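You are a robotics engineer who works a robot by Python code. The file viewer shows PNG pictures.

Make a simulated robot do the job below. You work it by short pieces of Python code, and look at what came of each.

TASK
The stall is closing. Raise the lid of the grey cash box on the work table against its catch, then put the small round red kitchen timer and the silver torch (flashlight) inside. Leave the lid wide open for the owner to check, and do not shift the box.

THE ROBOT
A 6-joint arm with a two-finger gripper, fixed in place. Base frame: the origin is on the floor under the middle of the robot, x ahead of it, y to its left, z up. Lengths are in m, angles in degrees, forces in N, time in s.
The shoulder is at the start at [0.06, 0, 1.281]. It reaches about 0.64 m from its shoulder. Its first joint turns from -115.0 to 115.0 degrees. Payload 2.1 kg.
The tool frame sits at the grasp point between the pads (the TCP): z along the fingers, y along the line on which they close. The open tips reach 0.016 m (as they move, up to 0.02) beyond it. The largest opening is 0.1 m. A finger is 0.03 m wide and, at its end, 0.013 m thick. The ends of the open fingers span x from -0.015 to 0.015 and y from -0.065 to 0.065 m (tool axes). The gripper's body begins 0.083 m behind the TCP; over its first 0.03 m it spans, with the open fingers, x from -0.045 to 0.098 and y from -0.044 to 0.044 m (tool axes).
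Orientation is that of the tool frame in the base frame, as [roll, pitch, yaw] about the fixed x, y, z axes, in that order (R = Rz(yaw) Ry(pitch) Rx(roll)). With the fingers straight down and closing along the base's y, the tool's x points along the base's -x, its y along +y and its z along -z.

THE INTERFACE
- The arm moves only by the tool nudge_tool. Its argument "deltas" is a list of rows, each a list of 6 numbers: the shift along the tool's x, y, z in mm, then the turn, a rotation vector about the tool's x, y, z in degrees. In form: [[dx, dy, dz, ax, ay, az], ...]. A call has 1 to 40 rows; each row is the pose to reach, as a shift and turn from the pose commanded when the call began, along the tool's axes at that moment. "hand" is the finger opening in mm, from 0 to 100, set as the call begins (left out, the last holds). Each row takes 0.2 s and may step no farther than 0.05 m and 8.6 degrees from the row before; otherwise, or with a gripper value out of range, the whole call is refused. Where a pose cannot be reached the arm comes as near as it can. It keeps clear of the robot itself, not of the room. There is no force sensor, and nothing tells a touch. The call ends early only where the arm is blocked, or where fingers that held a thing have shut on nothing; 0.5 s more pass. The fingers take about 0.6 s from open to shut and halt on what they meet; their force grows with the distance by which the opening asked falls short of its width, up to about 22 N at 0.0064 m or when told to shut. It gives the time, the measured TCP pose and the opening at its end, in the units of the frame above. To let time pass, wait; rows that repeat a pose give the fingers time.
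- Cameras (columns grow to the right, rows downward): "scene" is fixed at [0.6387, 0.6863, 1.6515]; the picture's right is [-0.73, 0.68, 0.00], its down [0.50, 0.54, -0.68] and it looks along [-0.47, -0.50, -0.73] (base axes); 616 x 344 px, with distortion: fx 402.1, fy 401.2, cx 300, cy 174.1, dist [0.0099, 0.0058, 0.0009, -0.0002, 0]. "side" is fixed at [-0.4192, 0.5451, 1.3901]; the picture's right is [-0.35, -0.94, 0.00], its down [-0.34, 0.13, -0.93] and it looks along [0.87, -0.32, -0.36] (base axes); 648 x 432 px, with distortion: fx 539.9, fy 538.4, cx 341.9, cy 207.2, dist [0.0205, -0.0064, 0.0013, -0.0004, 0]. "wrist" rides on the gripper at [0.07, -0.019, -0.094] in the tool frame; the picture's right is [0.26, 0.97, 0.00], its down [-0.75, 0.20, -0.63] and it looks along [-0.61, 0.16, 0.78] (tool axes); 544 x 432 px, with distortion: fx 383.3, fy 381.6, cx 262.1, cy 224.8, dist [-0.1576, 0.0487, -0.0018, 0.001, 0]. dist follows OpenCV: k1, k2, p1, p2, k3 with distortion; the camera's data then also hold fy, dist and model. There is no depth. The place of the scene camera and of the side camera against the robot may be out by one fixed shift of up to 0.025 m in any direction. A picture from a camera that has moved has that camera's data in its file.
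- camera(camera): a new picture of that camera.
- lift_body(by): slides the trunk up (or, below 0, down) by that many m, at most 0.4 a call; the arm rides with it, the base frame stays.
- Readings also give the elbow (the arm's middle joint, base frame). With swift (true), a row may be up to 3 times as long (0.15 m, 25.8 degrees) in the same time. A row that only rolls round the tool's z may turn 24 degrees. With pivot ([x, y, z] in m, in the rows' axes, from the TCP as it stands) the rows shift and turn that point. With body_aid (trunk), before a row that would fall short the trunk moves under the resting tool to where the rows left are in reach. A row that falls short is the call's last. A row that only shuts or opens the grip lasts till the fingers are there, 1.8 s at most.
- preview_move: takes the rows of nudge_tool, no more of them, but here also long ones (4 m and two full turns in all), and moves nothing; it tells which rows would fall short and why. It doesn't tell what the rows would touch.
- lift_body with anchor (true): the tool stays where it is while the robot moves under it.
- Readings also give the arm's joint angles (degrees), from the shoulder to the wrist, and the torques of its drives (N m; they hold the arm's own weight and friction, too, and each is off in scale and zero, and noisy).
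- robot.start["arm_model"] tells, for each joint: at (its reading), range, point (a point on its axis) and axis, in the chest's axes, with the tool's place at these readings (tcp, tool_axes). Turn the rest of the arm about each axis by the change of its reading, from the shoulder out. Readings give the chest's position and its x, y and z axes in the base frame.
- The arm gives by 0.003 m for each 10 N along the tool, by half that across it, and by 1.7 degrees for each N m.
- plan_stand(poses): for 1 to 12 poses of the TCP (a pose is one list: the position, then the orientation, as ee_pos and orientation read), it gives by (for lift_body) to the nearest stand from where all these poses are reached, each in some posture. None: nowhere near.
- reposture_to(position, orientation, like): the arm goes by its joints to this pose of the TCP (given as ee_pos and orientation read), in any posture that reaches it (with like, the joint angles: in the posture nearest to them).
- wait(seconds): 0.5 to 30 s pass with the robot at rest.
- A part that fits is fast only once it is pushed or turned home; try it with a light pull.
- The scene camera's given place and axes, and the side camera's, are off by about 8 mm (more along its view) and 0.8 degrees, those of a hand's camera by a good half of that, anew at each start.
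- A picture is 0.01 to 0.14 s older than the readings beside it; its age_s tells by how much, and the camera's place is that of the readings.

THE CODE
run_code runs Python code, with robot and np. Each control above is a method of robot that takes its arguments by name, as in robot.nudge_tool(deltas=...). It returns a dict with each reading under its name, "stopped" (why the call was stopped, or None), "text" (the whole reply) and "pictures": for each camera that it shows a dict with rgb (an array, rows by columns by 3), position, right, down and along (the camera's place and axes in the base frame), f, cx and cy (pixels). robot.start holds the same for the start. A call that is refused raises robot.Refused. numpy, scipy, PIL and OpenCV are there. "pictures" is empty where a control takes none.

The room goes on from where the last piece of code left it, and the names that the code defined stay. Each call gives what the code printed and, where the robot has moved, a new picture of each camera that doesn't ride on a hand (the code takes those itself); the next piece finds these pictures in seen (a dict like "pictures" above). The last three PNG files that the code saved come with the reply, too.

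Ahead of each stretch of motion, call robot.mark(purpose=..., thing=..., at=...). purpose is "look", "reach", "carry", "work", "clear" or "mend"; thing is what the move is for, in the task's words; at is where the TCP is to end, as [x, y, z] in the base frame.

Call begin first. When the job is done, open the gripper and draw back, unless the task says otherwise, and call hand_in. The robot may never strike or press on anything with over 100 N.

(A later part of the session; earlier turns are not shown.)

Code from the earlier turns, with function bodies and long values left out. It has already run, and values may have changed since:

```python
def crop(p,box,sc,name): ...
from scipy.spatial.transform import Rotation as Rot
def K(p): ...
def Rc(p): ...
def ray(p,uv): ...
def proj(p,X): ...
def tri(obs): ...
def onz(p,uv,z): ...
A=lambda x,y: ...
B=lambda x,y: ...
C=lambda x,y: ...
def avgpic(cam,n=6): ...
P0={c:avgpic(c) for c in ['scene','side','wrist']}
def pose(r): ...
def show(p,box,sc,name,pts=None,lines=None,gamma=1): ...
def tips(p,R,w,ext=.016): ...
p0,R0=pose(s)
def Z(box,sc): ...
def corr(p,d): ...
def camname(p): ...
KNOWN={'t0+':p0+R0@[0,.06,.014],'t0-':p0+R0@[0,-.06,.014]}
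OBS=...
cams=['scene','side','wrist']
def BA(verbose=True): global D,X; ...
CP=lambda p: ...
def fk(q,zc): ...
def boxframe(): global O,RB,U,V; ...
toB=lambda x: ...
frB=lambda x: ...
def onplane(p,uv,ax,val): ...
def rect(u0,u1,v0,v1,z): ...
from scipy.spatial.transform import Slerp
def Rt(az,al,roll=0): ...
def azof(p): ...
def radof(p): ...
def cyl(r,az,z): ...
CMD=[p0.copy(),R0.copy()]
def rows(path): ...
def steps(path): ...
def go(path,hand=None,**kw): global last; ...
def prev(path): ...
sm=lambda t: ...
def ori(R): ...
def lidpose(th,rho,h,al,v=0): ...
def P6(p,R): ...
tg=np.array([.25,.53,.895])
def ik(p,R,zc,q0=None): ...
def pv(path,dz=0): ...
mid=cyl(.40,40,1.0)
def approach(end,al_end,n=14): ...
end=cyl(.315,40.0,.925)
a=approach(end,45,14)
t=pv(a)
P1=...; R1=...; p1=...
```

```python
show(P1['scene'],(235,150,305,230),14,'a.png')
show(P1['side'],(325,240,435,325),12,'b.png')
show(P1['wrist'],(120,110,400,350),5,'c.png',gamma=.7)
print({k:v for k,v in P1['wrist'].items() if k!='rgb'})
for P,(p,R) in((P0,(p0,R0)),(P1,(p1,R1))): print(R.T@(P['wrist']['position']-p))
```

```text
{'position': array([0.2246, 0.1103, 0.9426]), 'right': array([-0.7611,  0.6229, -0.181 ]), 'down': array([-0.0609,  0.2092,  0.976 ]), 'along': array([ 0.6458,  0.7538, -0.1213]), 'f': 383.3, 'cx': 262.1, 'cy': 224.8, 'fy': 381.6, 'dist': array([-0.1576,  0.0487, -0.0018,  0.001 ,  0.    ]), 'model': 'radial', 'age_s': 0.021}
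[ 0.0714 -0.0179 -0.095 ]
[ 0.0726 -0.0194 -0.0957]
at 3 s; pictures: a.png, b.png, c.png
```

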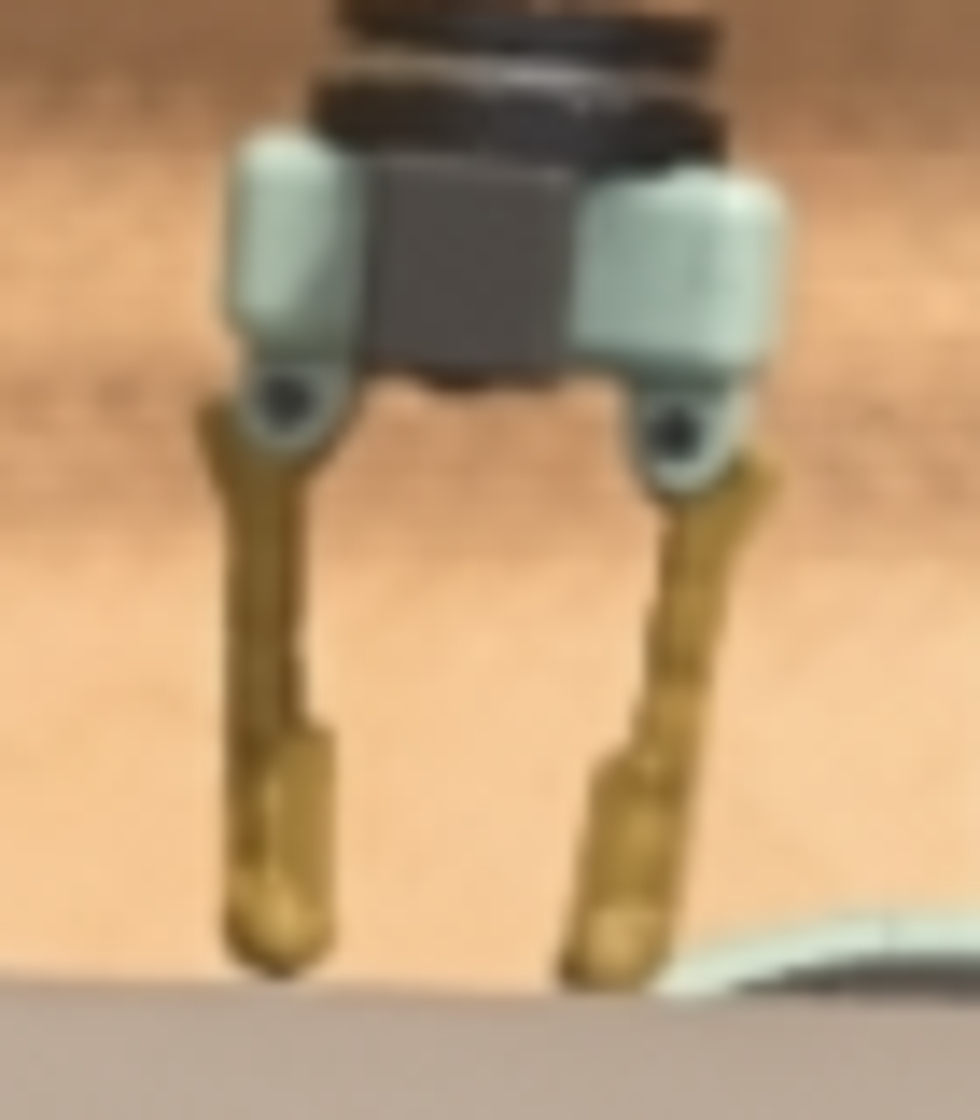

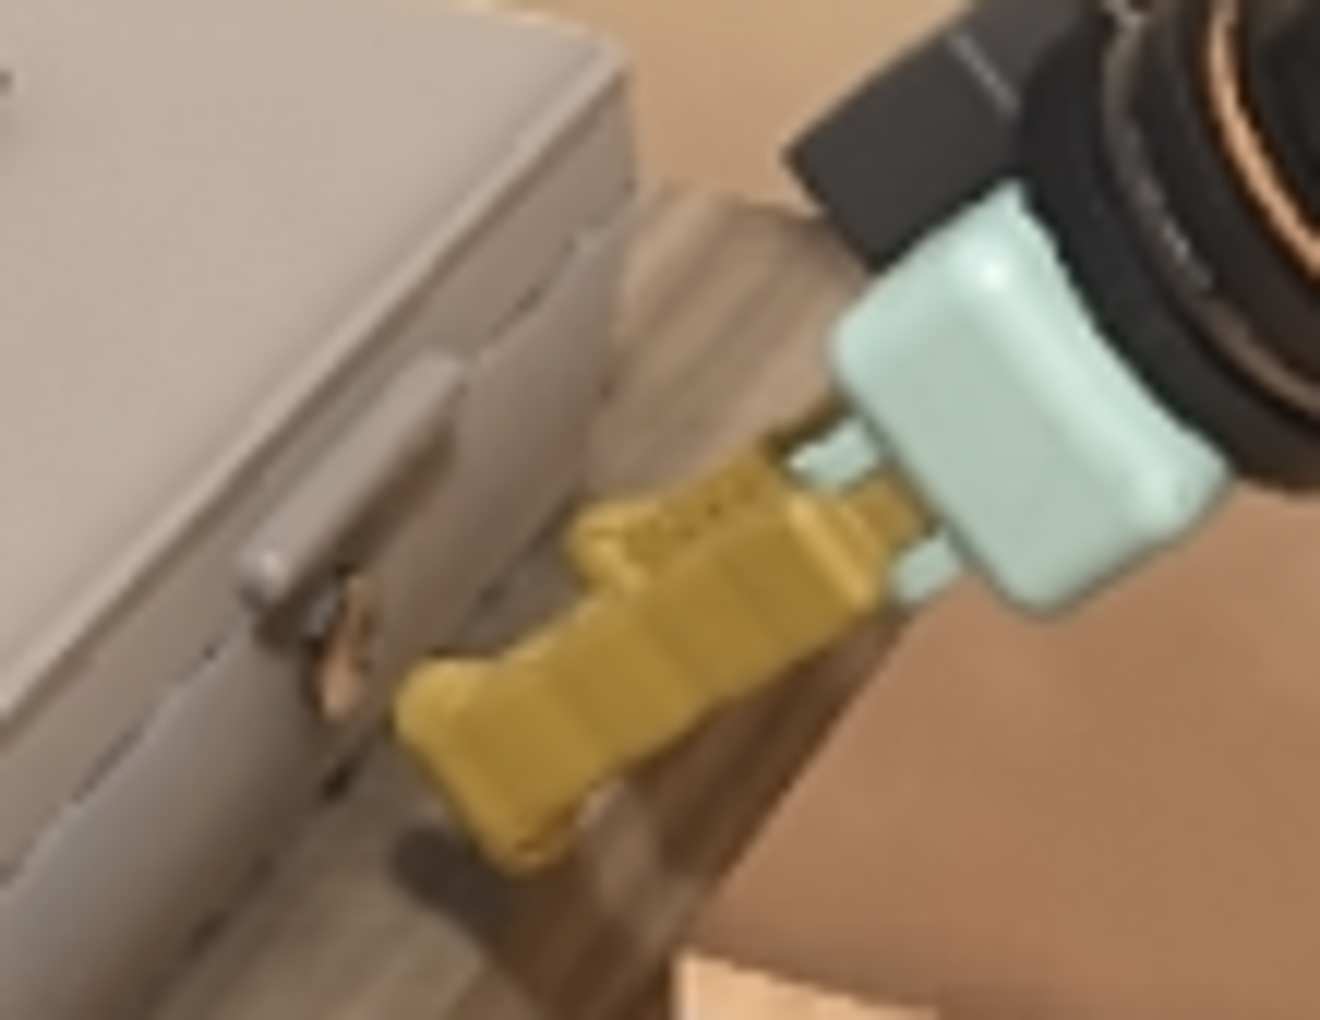

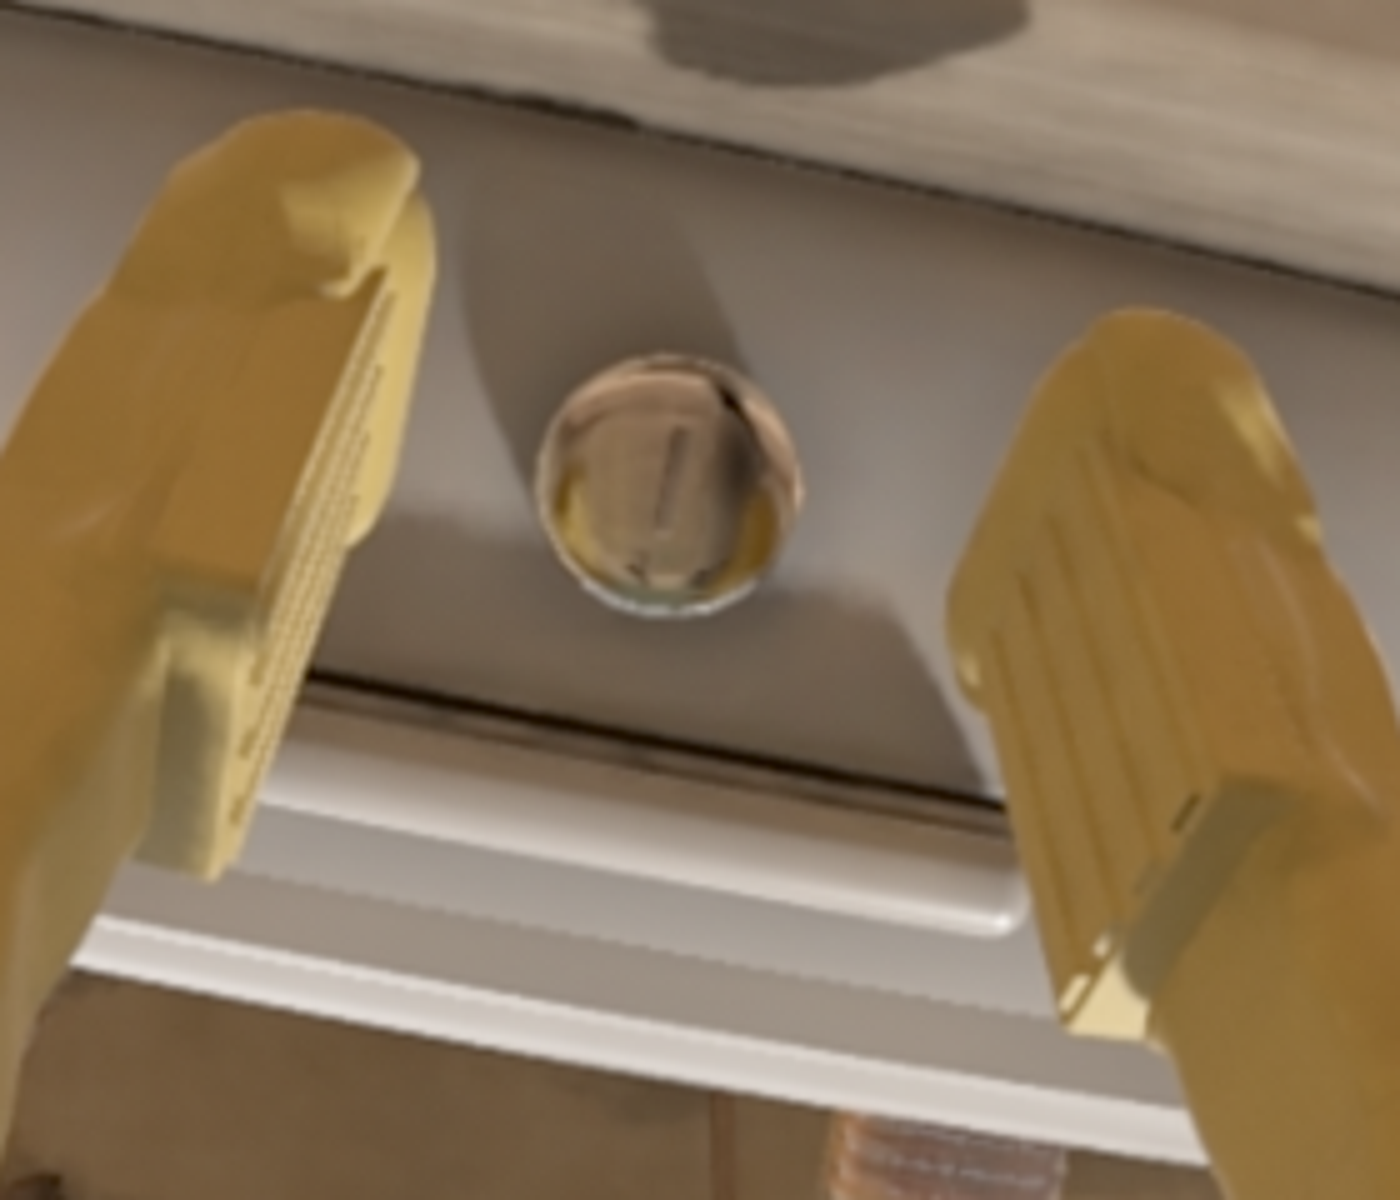

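```python
za=Z((235,150),14);zb=Z((325,240),12);zc_=Z((120,110),5);zw=Z((0,0),2.5);z0=Z((320,0),6)
for n,(x,y) in {'u-':(-1,-1),'u+':(-1,1),'l-':(1,-1),'l+':(1,1)}.items(): KNOWN['t1'+n]=p1+R1@[x*.0095,y*.0262,.014]
def add(n,p,uv,sg=.8): OBS.append((n,camname(p),p,np.array(uv,float),sg))
add('t1u-',P1['scene'],za(280,912),.6);add('t1u+',P1['scene'],za(617,942),.6)
add('t1u+',P1['side'],zb(440,705),.6);add('t1l+',P1['side'],zb(527,825),.6);add('t1u-',P1['side'],zb(610,545),.6)
add('t1l-',P1['wrist'],zc_(310,205),3);add('t1l+',P1['wrist'],zc_(1160,410),3)
add('seamFL',P1['wrist'],zw(1250,757),2);add('seamFL',*B(848,540));add('seamFL',P0['wrist'],z0(1200,113))
add('lock',P1['wrist'],zc_(670,485),1.5);add('lock',P1['side'],zb(350,648));add('lock',P0['wrist'],z0(567,358))
add('botFL',P1['wrist'],zw(1232,480),2);add('botFL',*B(836,660))
add('botFR',P1['wrist'],zw(54,240),2);add('botFR',*B(1120,365),1.2)
add('lipL',P1['wrist'],zc_(1015,905),3)
add('cap',P1['wrist'],zw(746,997),1.5);add('cap',P1['side'],(41.5,152),1)
Oold=O.copy()
BA();boxframe();print(O,O-Oold,U)
for n in X: print(n,toB(X[n]))
```

```text
{'scene': array([-0.0067, -0.0121,  0.0148,  0.0001, -0.0025,  0.0032]), 'side': array([ 0.0137, -0.0039, -0.0024, -0.0027, -0.0016, -0.0027]), 'wrist': array([ 0.    , -0.0022,  0.0117, -0.0022, -0.0011,  0.002 ])}
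t0+ [0.3308 0.0986 1.2848] [[-0.2, -0.7], [-0.5, 0.3]]
t0- [ 0.3308 -0.0214  1.2848] [[-1.8, -1.8], [1.8, -0.7]]
t1u- [0.3329 0.1922 0.9229] [[0.3, 1.6], [0.2, 0.3]]
t1u+ [0.2992 0.2324 0.9229] [[-0.9, 1.7], [0.2, 0.5]]
t1l- [0.3225 0.1836 0.9094] [[2.4, 2.7]]
t1l+ [0.2889 0.2237 0.9095] [[0.0, -0.4], [-1.0, -0.4]]
FR [0.4247 0.15   0.9558] [[0.3, -0.7], [0.1, 0.3], [0.0, 0.6]]
FL [0.2554 0.3216 0.9569] [[-0.5, 0.1], [-1.5, -0.0], [-0.2, -0.6]]
BL [0.3682 0.4328 0.9559] [[0.0, -0.1], [-0.1, -0.2]]
BR [0.5358 0.2627 0.9563] [[0.6, -0.2], [-0.0, 0.6], [-0.3, 0.7]]
hR [0.4346 0.2536 0.9639] [[-0.0, -0.2], [-0.5, -0.1], [-0.2, -0.1]]
hL [0.3592 0.3307 0.9639] [[-0.2, -0.1], [0.1, 0.2], [0.1, 0.1]]
tablecorner [0.475  0.055  0.8791] [[0.1, -0.0], [-0.6, -0.1], [-0.3, -0.2]]
timer top [0.2241 0.3906 0.9403] [[0.0, 0.0], [0.0, -0.0]]
switch [0.2602 0.5137 0.9162] [[0.1, 0.1], [0.1, -0.0]]
BLbottom [0.3711 0.425  0.8794] [[0.3, 0.2], [0.3, -0.1]]
lipL [0.3111 0.2551 0.9422] [[-0.3, -0.4], [-0.1, -0.2], [0.5, -0.7]]
lipR [0.3576 0.2061 0.9421] [[0.4, 0.2], [0.1, 0.2]]
tail [0.3475 0.5003 0.8969] [[-0.1, -0.1], [-0.1, 0.0]]
head [0.1872 0.5342 0.9034] [[-0.4, -0.3], [-0.3, 0.1]]
seamFL [0.2536 0.3195 0.9341] [[0.4, -1.9], [0.8, -0.5], [0.5, 0.3]]
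lock [0.3359 0.2319 0.9137] [[-0.4, -0.6], [-0.0, -0.6], [0.7, -0.2]]
botFL [0.2629 0.3221 0.8818] [[-0.9, 1.2], [0.2, 1.1]]
botFR [0.417  0.1582 0.8836] [[0.5, -0.5], [0.3, -3.0]]
cap [0.5806 0.7031 1.1468] [[0.2, -0.2], [0.0, -0.1]]
[0.396  0.2918 0.    ] [-0.0013 -0.0041  0.    ] [ 0.712   0.7022 -0.    ]
t0+ [-0.1821 -0.0918  1.2848]
t0- [-0.2664 -0.1772  1.2848]
t1u- [-0.1149 -0.0266  0.9229]
t1u+ [-0.1107  0.0256  0.9229]
t1l- [-0.1283 -0.0255  0.9094]
t1l+ [-0.1241  0.0268  0.9095]
FR [-0.0791 -0.1211  0.9558]
FL [-0.0792  0.1199  0.9569]
BL [0.0792 0.12   0.9559]
BR [ 0.0791 -0.1189  0.9563]
hR [ 0.0006 -0.0544  0.9639]
hL [0.0011 0.0535 0.9639]
tablecorner [-0.11   -0.224   0.8791]
timer top [-0.0531  0.1911  0.9403]
switch [0.0591 0.2533 0.9162]
BLbottom [0.0758 0.1123 0.8794]
lipL [-0.0863  0.0335  0.9422]
lipR [-0.0875 -0.0341  0.9421]
tail [0.1118 0.1825 0.8969]
head [0.0215 0.3193 0.9034]
seamFL [-0.0819  0.1197  0.9341]
lock [-0.0849 -0.0004  0.9137]
botFL [-0.0735  0.115   0.8818]
botFR [-0.0789 -0.1098  0.8836]
cap [0.4202 0.1633 1.1468]
at 3 s; pictures: none, as the robot has not moved
```

```python
HU,HZ=.083,.934; CC=np.array([-.0095,0,.014]); RHO=.083+.0805+.006+.002
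L=[rect(-.0805,.0805,-.121,.121,.956),rect(-.0805,.0805,-.121,.121,.934),rect(-.0885,-.0805,-.034,.034,.936),rect(-.0885,-.0805,-.034,.034,.943)]
show(CP(P0['wrist']),(320,0,544,140),6,'a.png',lines=L)
show(CP(P1['side']),(305,235,405,330),12,'b.png',lines=L)
show(CP(P1['wrist']),(0,100,544,400),2.5,'c.png',lines=L)
def blend(a,b,t):
    return a[0]+(b[0]-a[0])*t, Slerp([0,1],Rot.from_matrix([a[1],b[1]]))(float(np.clip(t,0,1))).as_matrix()
hook=lidpose(0,RHO+.002,-.011,18)
path=[]
for i in range(1,8):
    t=sm(i/7); path.append((blend(CMD,hook,1-(1-t)**1.3)[0],blend(CMD,hook,t)[1]))
for p,R in path: print(toB(p+R@(CC+[0,.026,0])),toB(p+R@(CC-[0,.026,0])),toB(p+R@[.098,0,-.083]))
print(pv(path+[lidpose(t,RHO,-.004,18) for t in range(0,110,5)]),steps(path))
```

```text
[-0.1093  0.026   0.9218] [-0.1133 -0.0258  0.9217] [-0.2553  0.0111  0.9106]
[-0.1054  0.026   0.9218] [-0.1087 -0.0259  0.9216] [-0.2501  0.0093  0.9008]
[-0.1005  0.0259  0.9218] [-0.103  -0.026   0.9216] [-0.2424  0.0069  0.8878]
[-0.0959  0.0259  0.922 ] [-0.0975 -0.0261  0.9218] [-0.2333  0.0043  0.874 ]
[-0.0925  0.0259  0.9224] [-0.0933 -0.0261  0.9222] [-0.2246  0.002   0.862 ]
[-0.0908  0.026   0.9228] [-0.091  -0.026   0.9227] [-0.2182  0.0004  0.8538]
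[-0.0905  0.026   0.923 ] [-0.0905 -0.026   0.923 ] [-0.216  -0.0002  0.8507]
every row is in reach (np.float64(0.005448832272610884), np.float64(5.83133489548876))
at 3 s; pictures: scene, side, a.png, b.png, c.png
```

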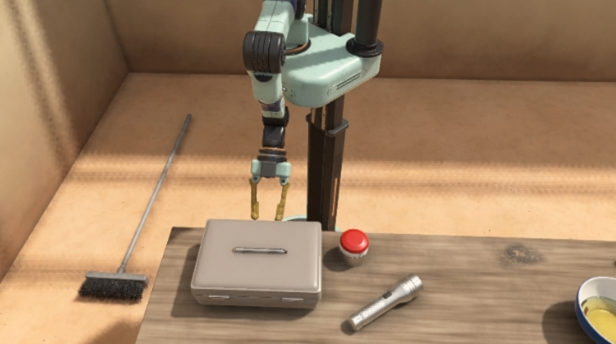

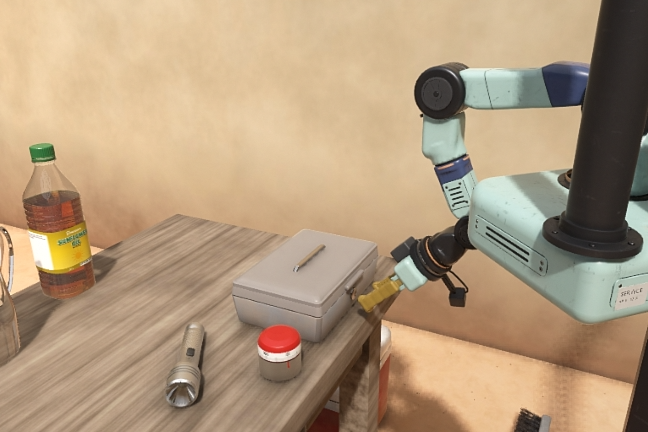

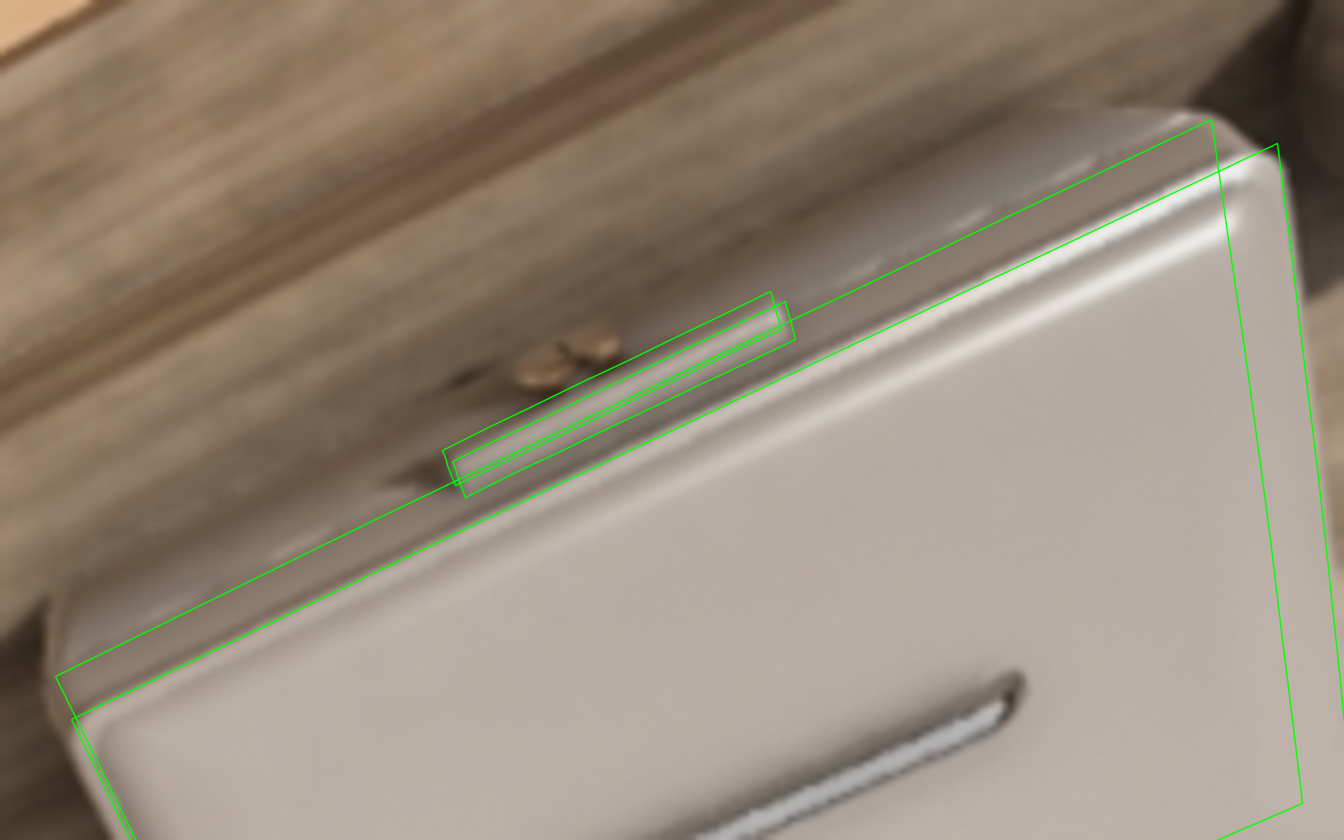

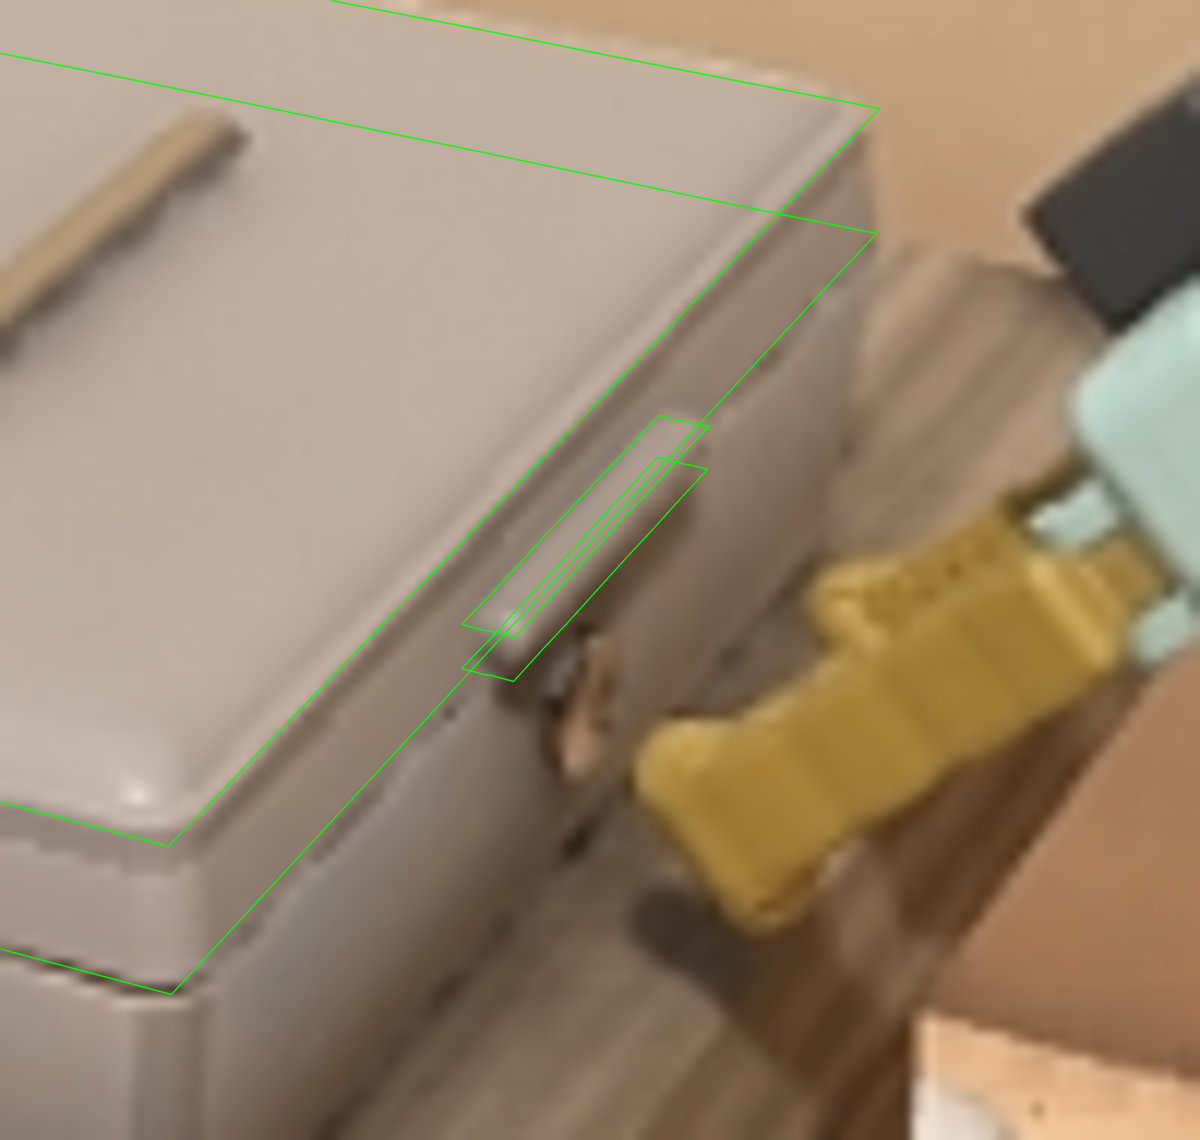

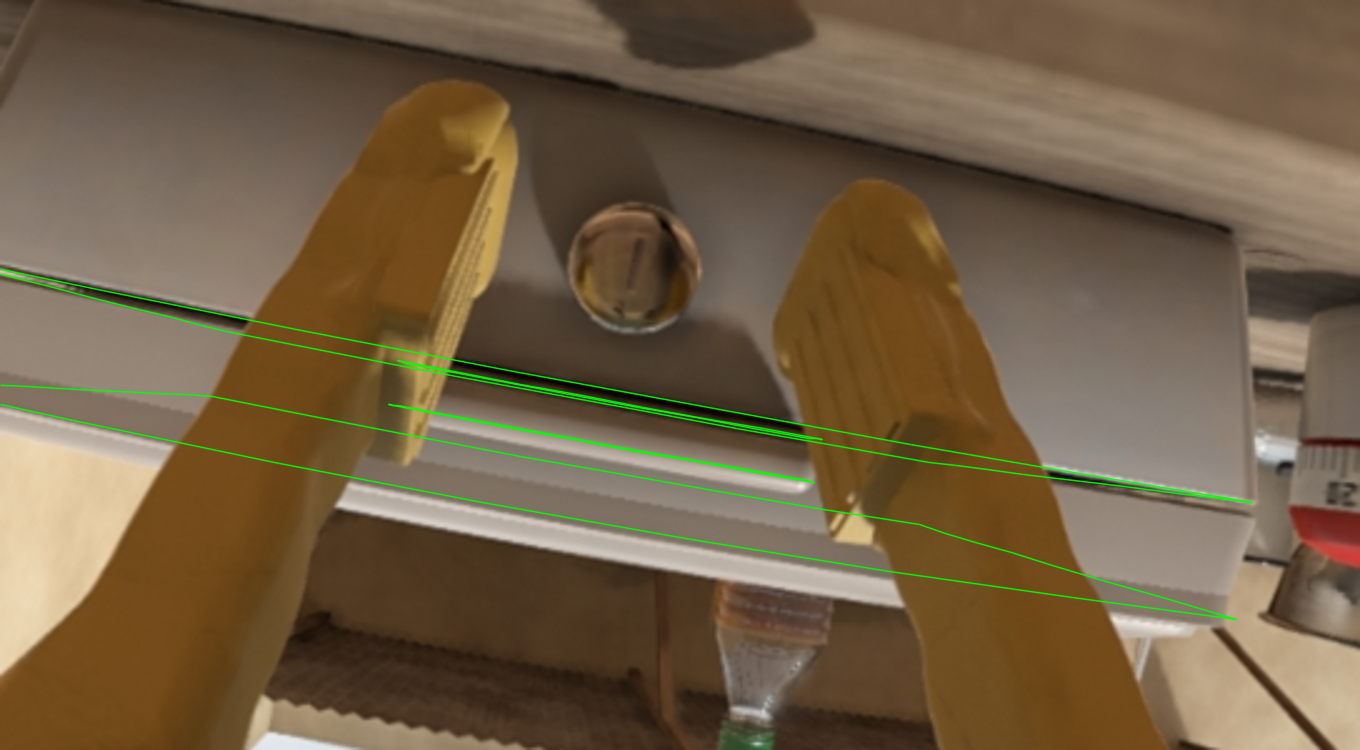

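```python
HZ=.935
hook=lidpose(0,RHO+.001,-.010,18)
path=[]
for i in range(1,8):
    t=sm(i/7); path.append((blend(CMD,hook,1-(1-t)**1.3)[0],blend(CMD,hook,t)[1]))
robot.mark(purpose='reach',thing='lid of the grey cash box',at=list(map(float,hook[0])))
r2=go(path)
P2={c:avgpic(c,3) for c in cams};p2,R2=pose(r2)
sp=[p2+R2@[x*.0095,y*.0262,.014] for x in(-1,1) for y in(-1,1)]
print([toB(x) for x in sp])
show(CP(P2['side']),(305,235,405,330),12,'b.png',pts=sp)
show(CP(P2['wrist']),(0,0,544,432),2.5,'c.png',pts=sp+[X['lock'],X['lipL'],X['lipR'],X['seamFL']],gamma=.8)
```

```text
t: 5.2
ee_pos: [0.3206, 0.2185, 0.9194]
orientation: [179.8, 72.0, -135.5]
gripper_width: 0.0379
joint angles: [-32.2, 109.4, 0.0, 97.6, -12.0, -98.5, -5.6]
joint torques: [-0.77, -5.78, -0.55, -0.28, -0.06, -1.28, 0.0]
elbow: [0.2272, 0.1049, 1.1805]
joints allow a turn about the tool's z of: [170.0, -160.0]
trunk travel left (down, up): [-0.916, 0.074]
chest position: [0.0014, -0.0002, 1.2806]
chest axes: [[1.0, 0.0, 0.0], [0.0, 1.0, -0.0003], [0.0, 0.0003, 1.0]]
err mm [ 0.5713  0.787  -0.8912] deg [-0.0055 -0.0001  0.0632] box [-0.1052  0.0008  0.9194]
[array([-0.0889, -0.0254,  0.9241]), array([-0.089 ,  0.027 ,  0.9241]), array([-0.0948, -0.0254,  0.906 ]), array([-0.0948,  0.027 ,  0.9061])]
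at 5 s; pictures: scene, side, b.png, c.png
```

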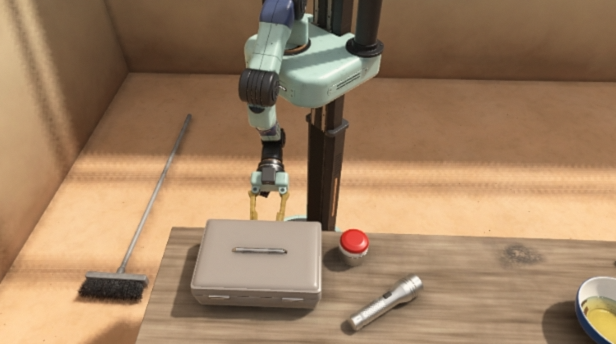

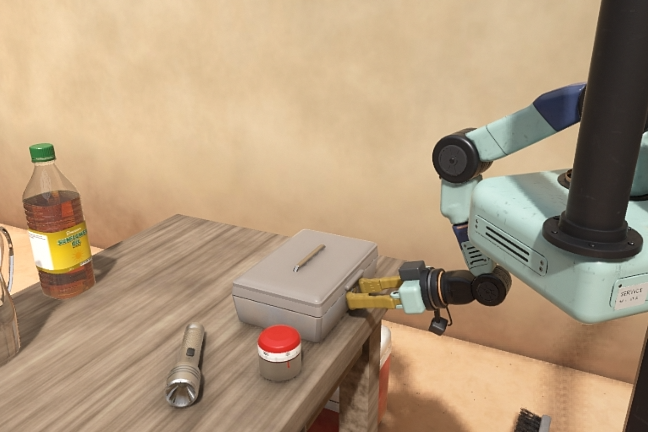

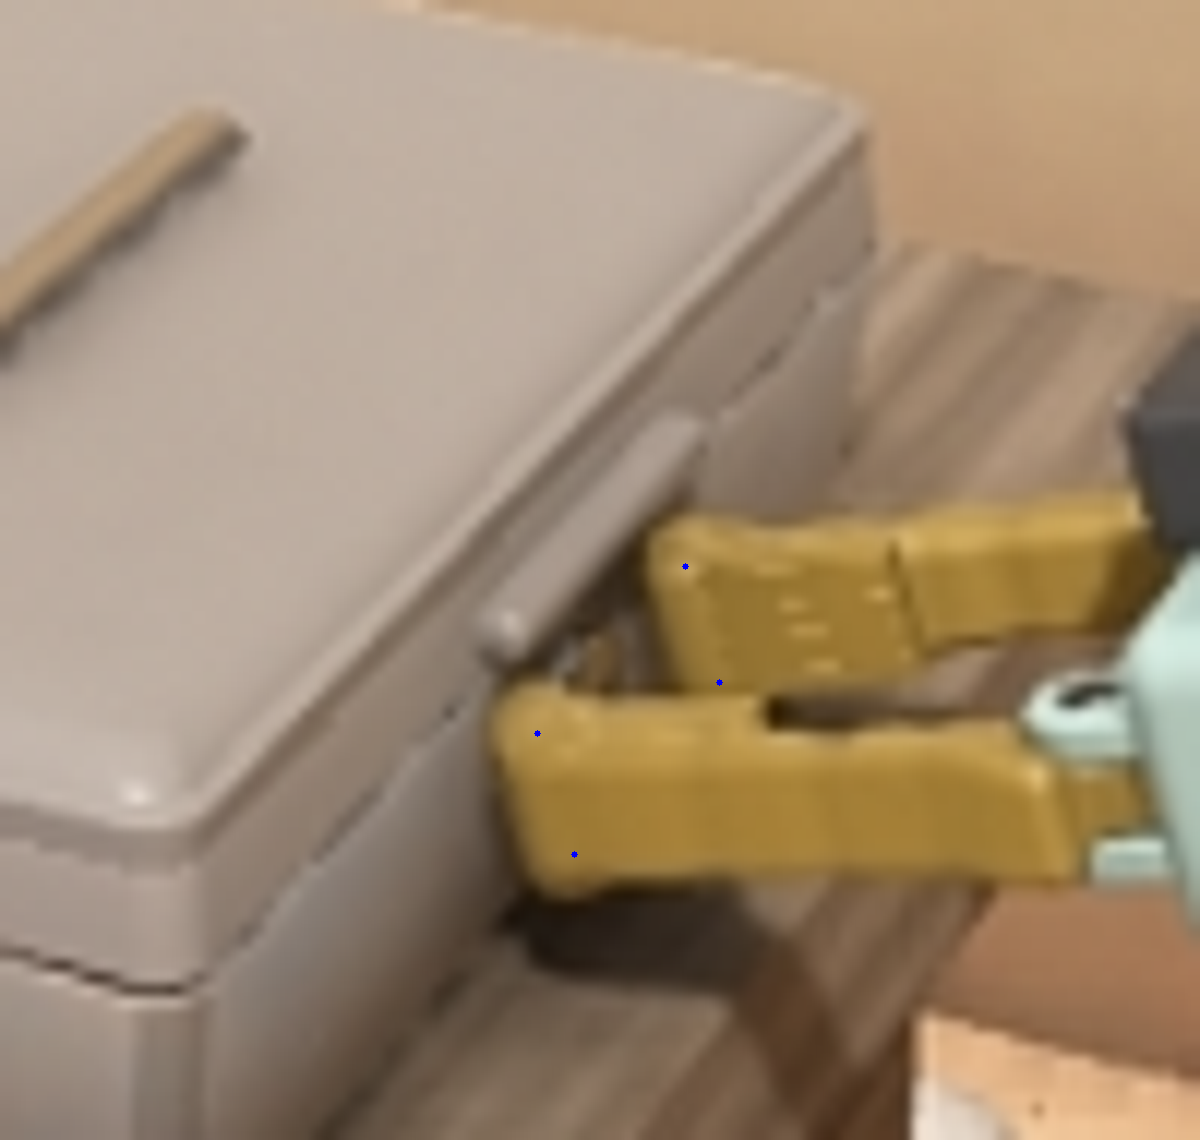

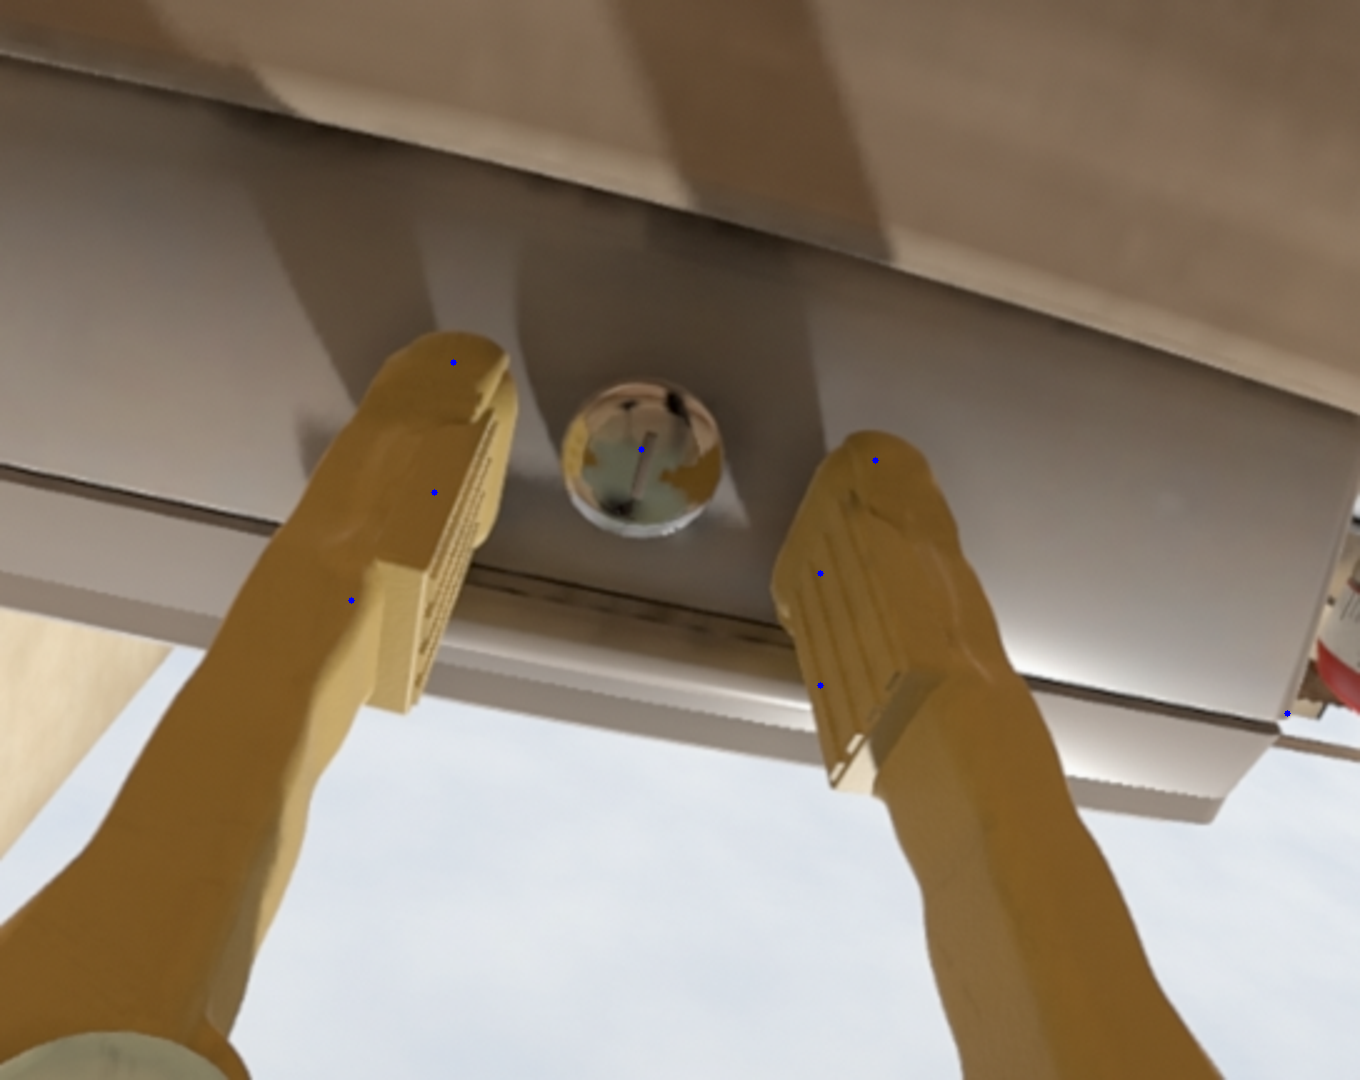

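```python
RHO=.1708
path=[lidpose(0,RHO,-.007,18),lidpose(0,RHO,-.003,18)]+[lidpose(t,RHO,-.003,18) for t in (1,2,3,4.2,5.5,7)]
robot.mark(purpose='work',thing='lid of the grey cash box',at=list(map(float,path[-1][0])))
r3=go(path)
P3={c:avgpic(c,2) for c in cams};p3,R3=pose(r3)
show(CP(P3['side']),(225,215,405,355),7,'b.png',pts=[X['botFL'],X['seamFL'],X['lock']])
show(CP(P3['wrist']),(0,0,544,432),2.5,'c.png',pts=[X['lock'],X['seamFL']],gamma=.8)
```

```text
t: 7.1
ee_pos: [0.322, 0.2189, 0.9464]
orientation: [179.9, 71.9, -135.4]
gripper_width: 0.0379
joint angles: [-32.2, 102.3, 0.0, 107.0, -12.1, -100.6, -6.2]
joint torques: [-0.01, -7.2, -0.61, -0.77, -0.38, -1.78, -0.04]
elbow: [0.2369, 0.1102, 1.2051]
joints allow a turn about the tool's z of: [170.0, -160.0]
trunk travel left (down, up): [-0.916, 0.074]
chest position: [0.0016, -0.0005, 1.2806]
chest axes: [[1.0, 0.0, -0.0001], [0.0, 1.0, -0.0001], [0.0001, 0.0001, 1.0]]
err mm [-0.7585  0.0887 -1.7288] deg [-0.0007  0.1     0.0325] box [-0.1039  0.0001  0.9464]
at 7 s; pictures: scene, side, b.png, c.png
```

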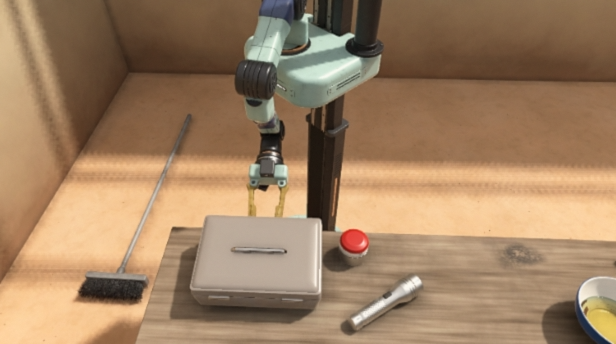

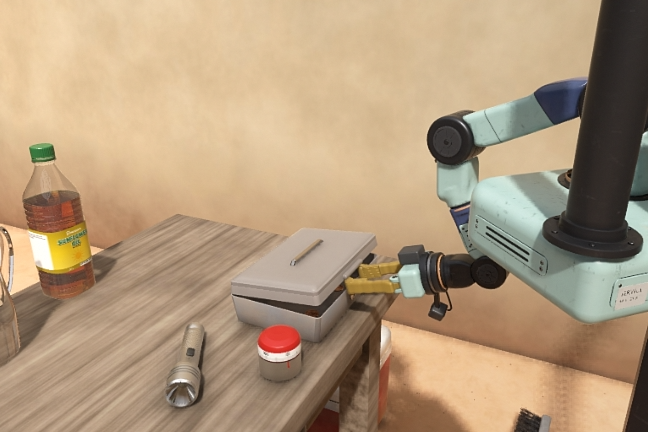

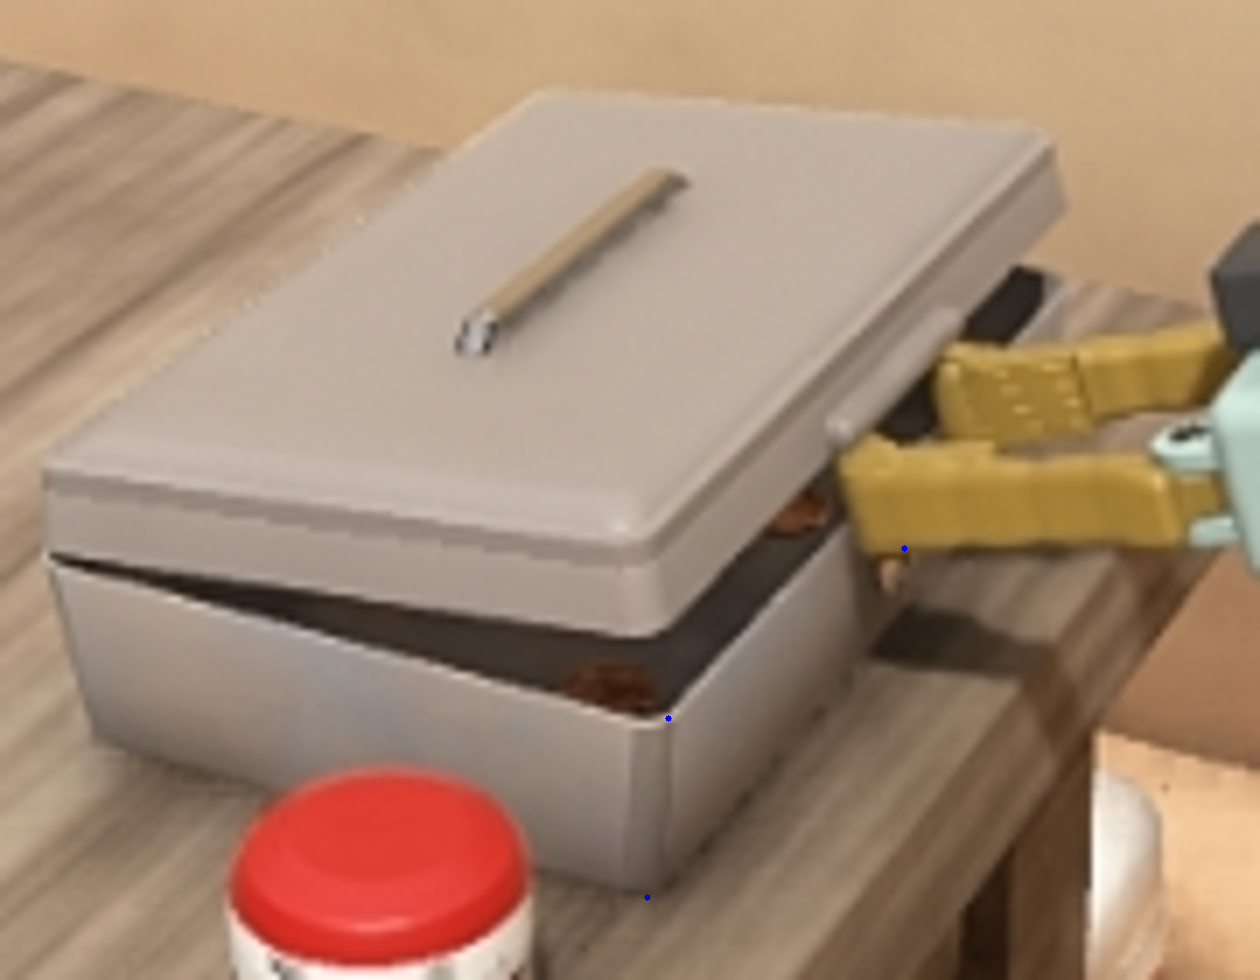

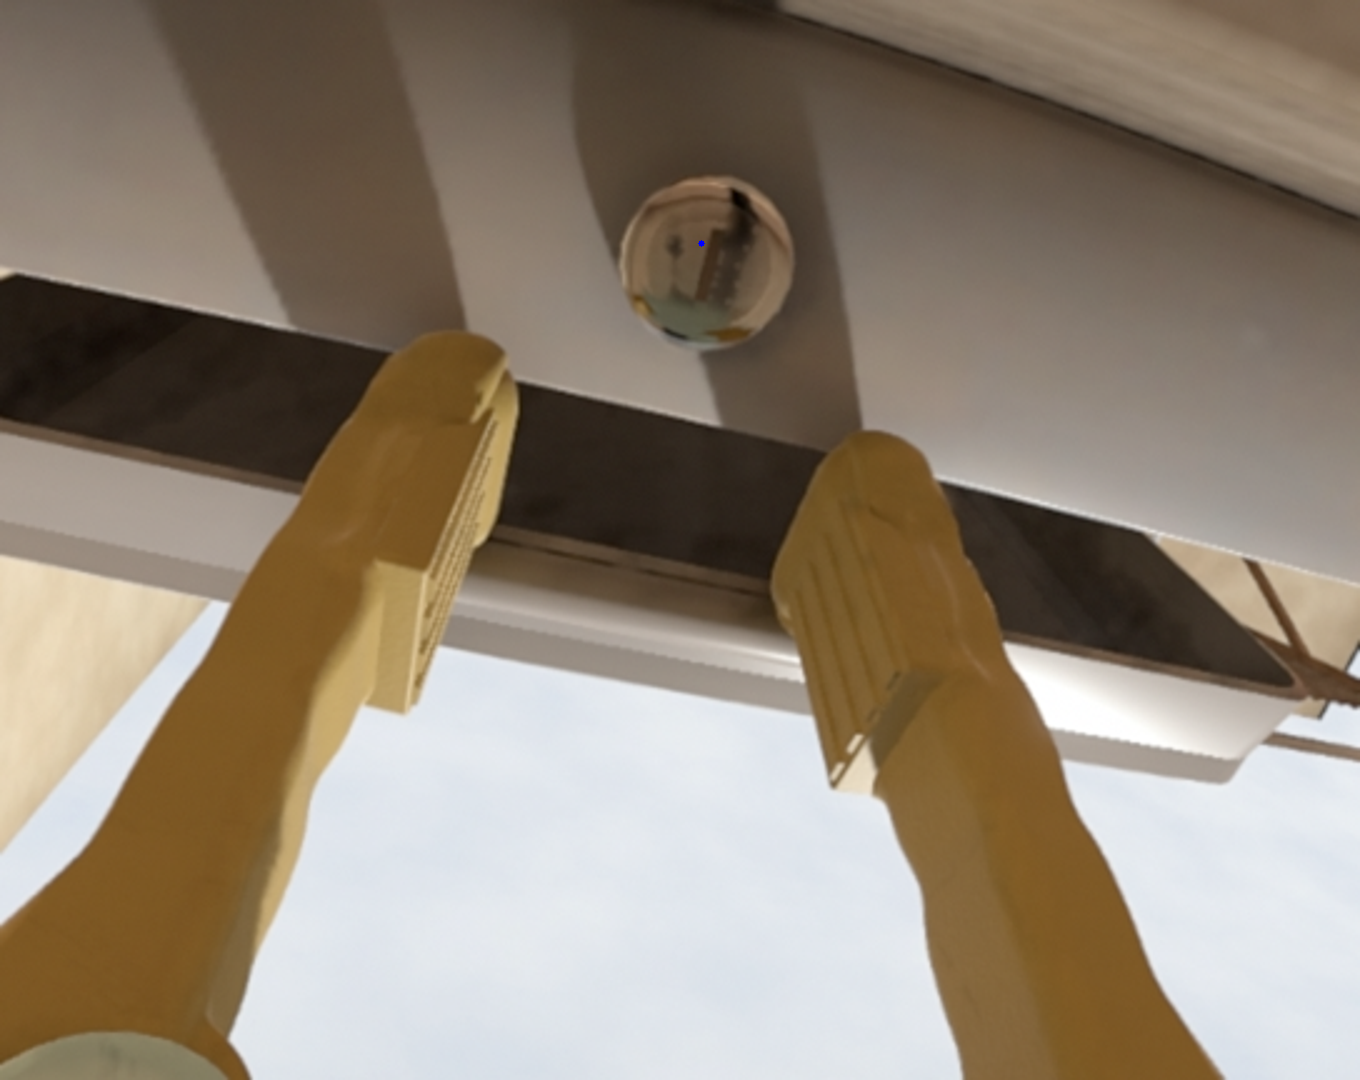

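```python
ths=[9,13,18,24,30,36,42,48,54,60,65,70,74,78,81,84,86,88]
fal=lambda t:float(np.interp(t,[7,24,50,90],[18,25,24,18]))
frho=lambda t:float(np.interp(t,[7,20,55,85],[.1708,.170,.1695,.166]))
path=[lidpose(t,frho(t),-.003,fal(t)) for t in ths]
t=pv(path);print(t,steps(path))
if t.startswith('every'):
    robot.mark(purpose='work',thing='lid of the grey cash box',at=list(map(float,path[-1][0])))
    r4=go(path)
    P4={c:avgpic(c,2) for c in cams};p4,R4=pose(r4)
    def lidrect(th,h=0):
        t=np.radians(th);return frB([[HU-r*np.cos(t)+h*np.sin(t),v,HZ+r*np.sin(t)+h*np.cos(t)] for r,v in [(.0025,-.121),(.1635,-.121),(.1635,.121),(.0025,.121),(.0025,-.121)]])
    show(CP(P4['side']),(150,90,430,390),4,'b.png',pts=[X['botFL'],X['seamFL'],X['lock']],lines=[lidrect(90),lidrect(105)])
    show(CP(P4['wrist']),(0,0,544,432),2,'c.png',gamma=.8)
```

```text
every row is in reach (np.float64(0.018427533853603423), np.float64(2.470588235294119))
t: 11.1
ee_pos: [0.4391, 0.3332, 1.0955]
orientation: [179.7, 71.5, -135.3]
gripper_width: 0.0379
joint angles: [-38.6, 63.7, 0.0, 99.7, -7.3, -55.2, 2.3]
joint torques: [-0.45, -8.41, -0.57, -2.04, 0.05, -1.3, -0.07]
elbow: [0.2211, 0.1297, 1.3513]
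joints allow a turn about the tool's z of: [170.0, -170.0]
trunk travel left (down, up): [-0.916, 0.074]
chest position: [0.0015, -0.0001, 1.2806]
chest axes: [[1.0, 0.0, -0.0001], [0.0, 1.0, -0.0004], [0.0001, 0.0004, 1.0]]
err mm [ 1.7992 -0.7493 -0.6705] deg [-0.2958  0.2     0.0019] box [ 0.0597 -0.0008  1.0955]
at 11 s; pictures: scene, side, b.png, c.png
```

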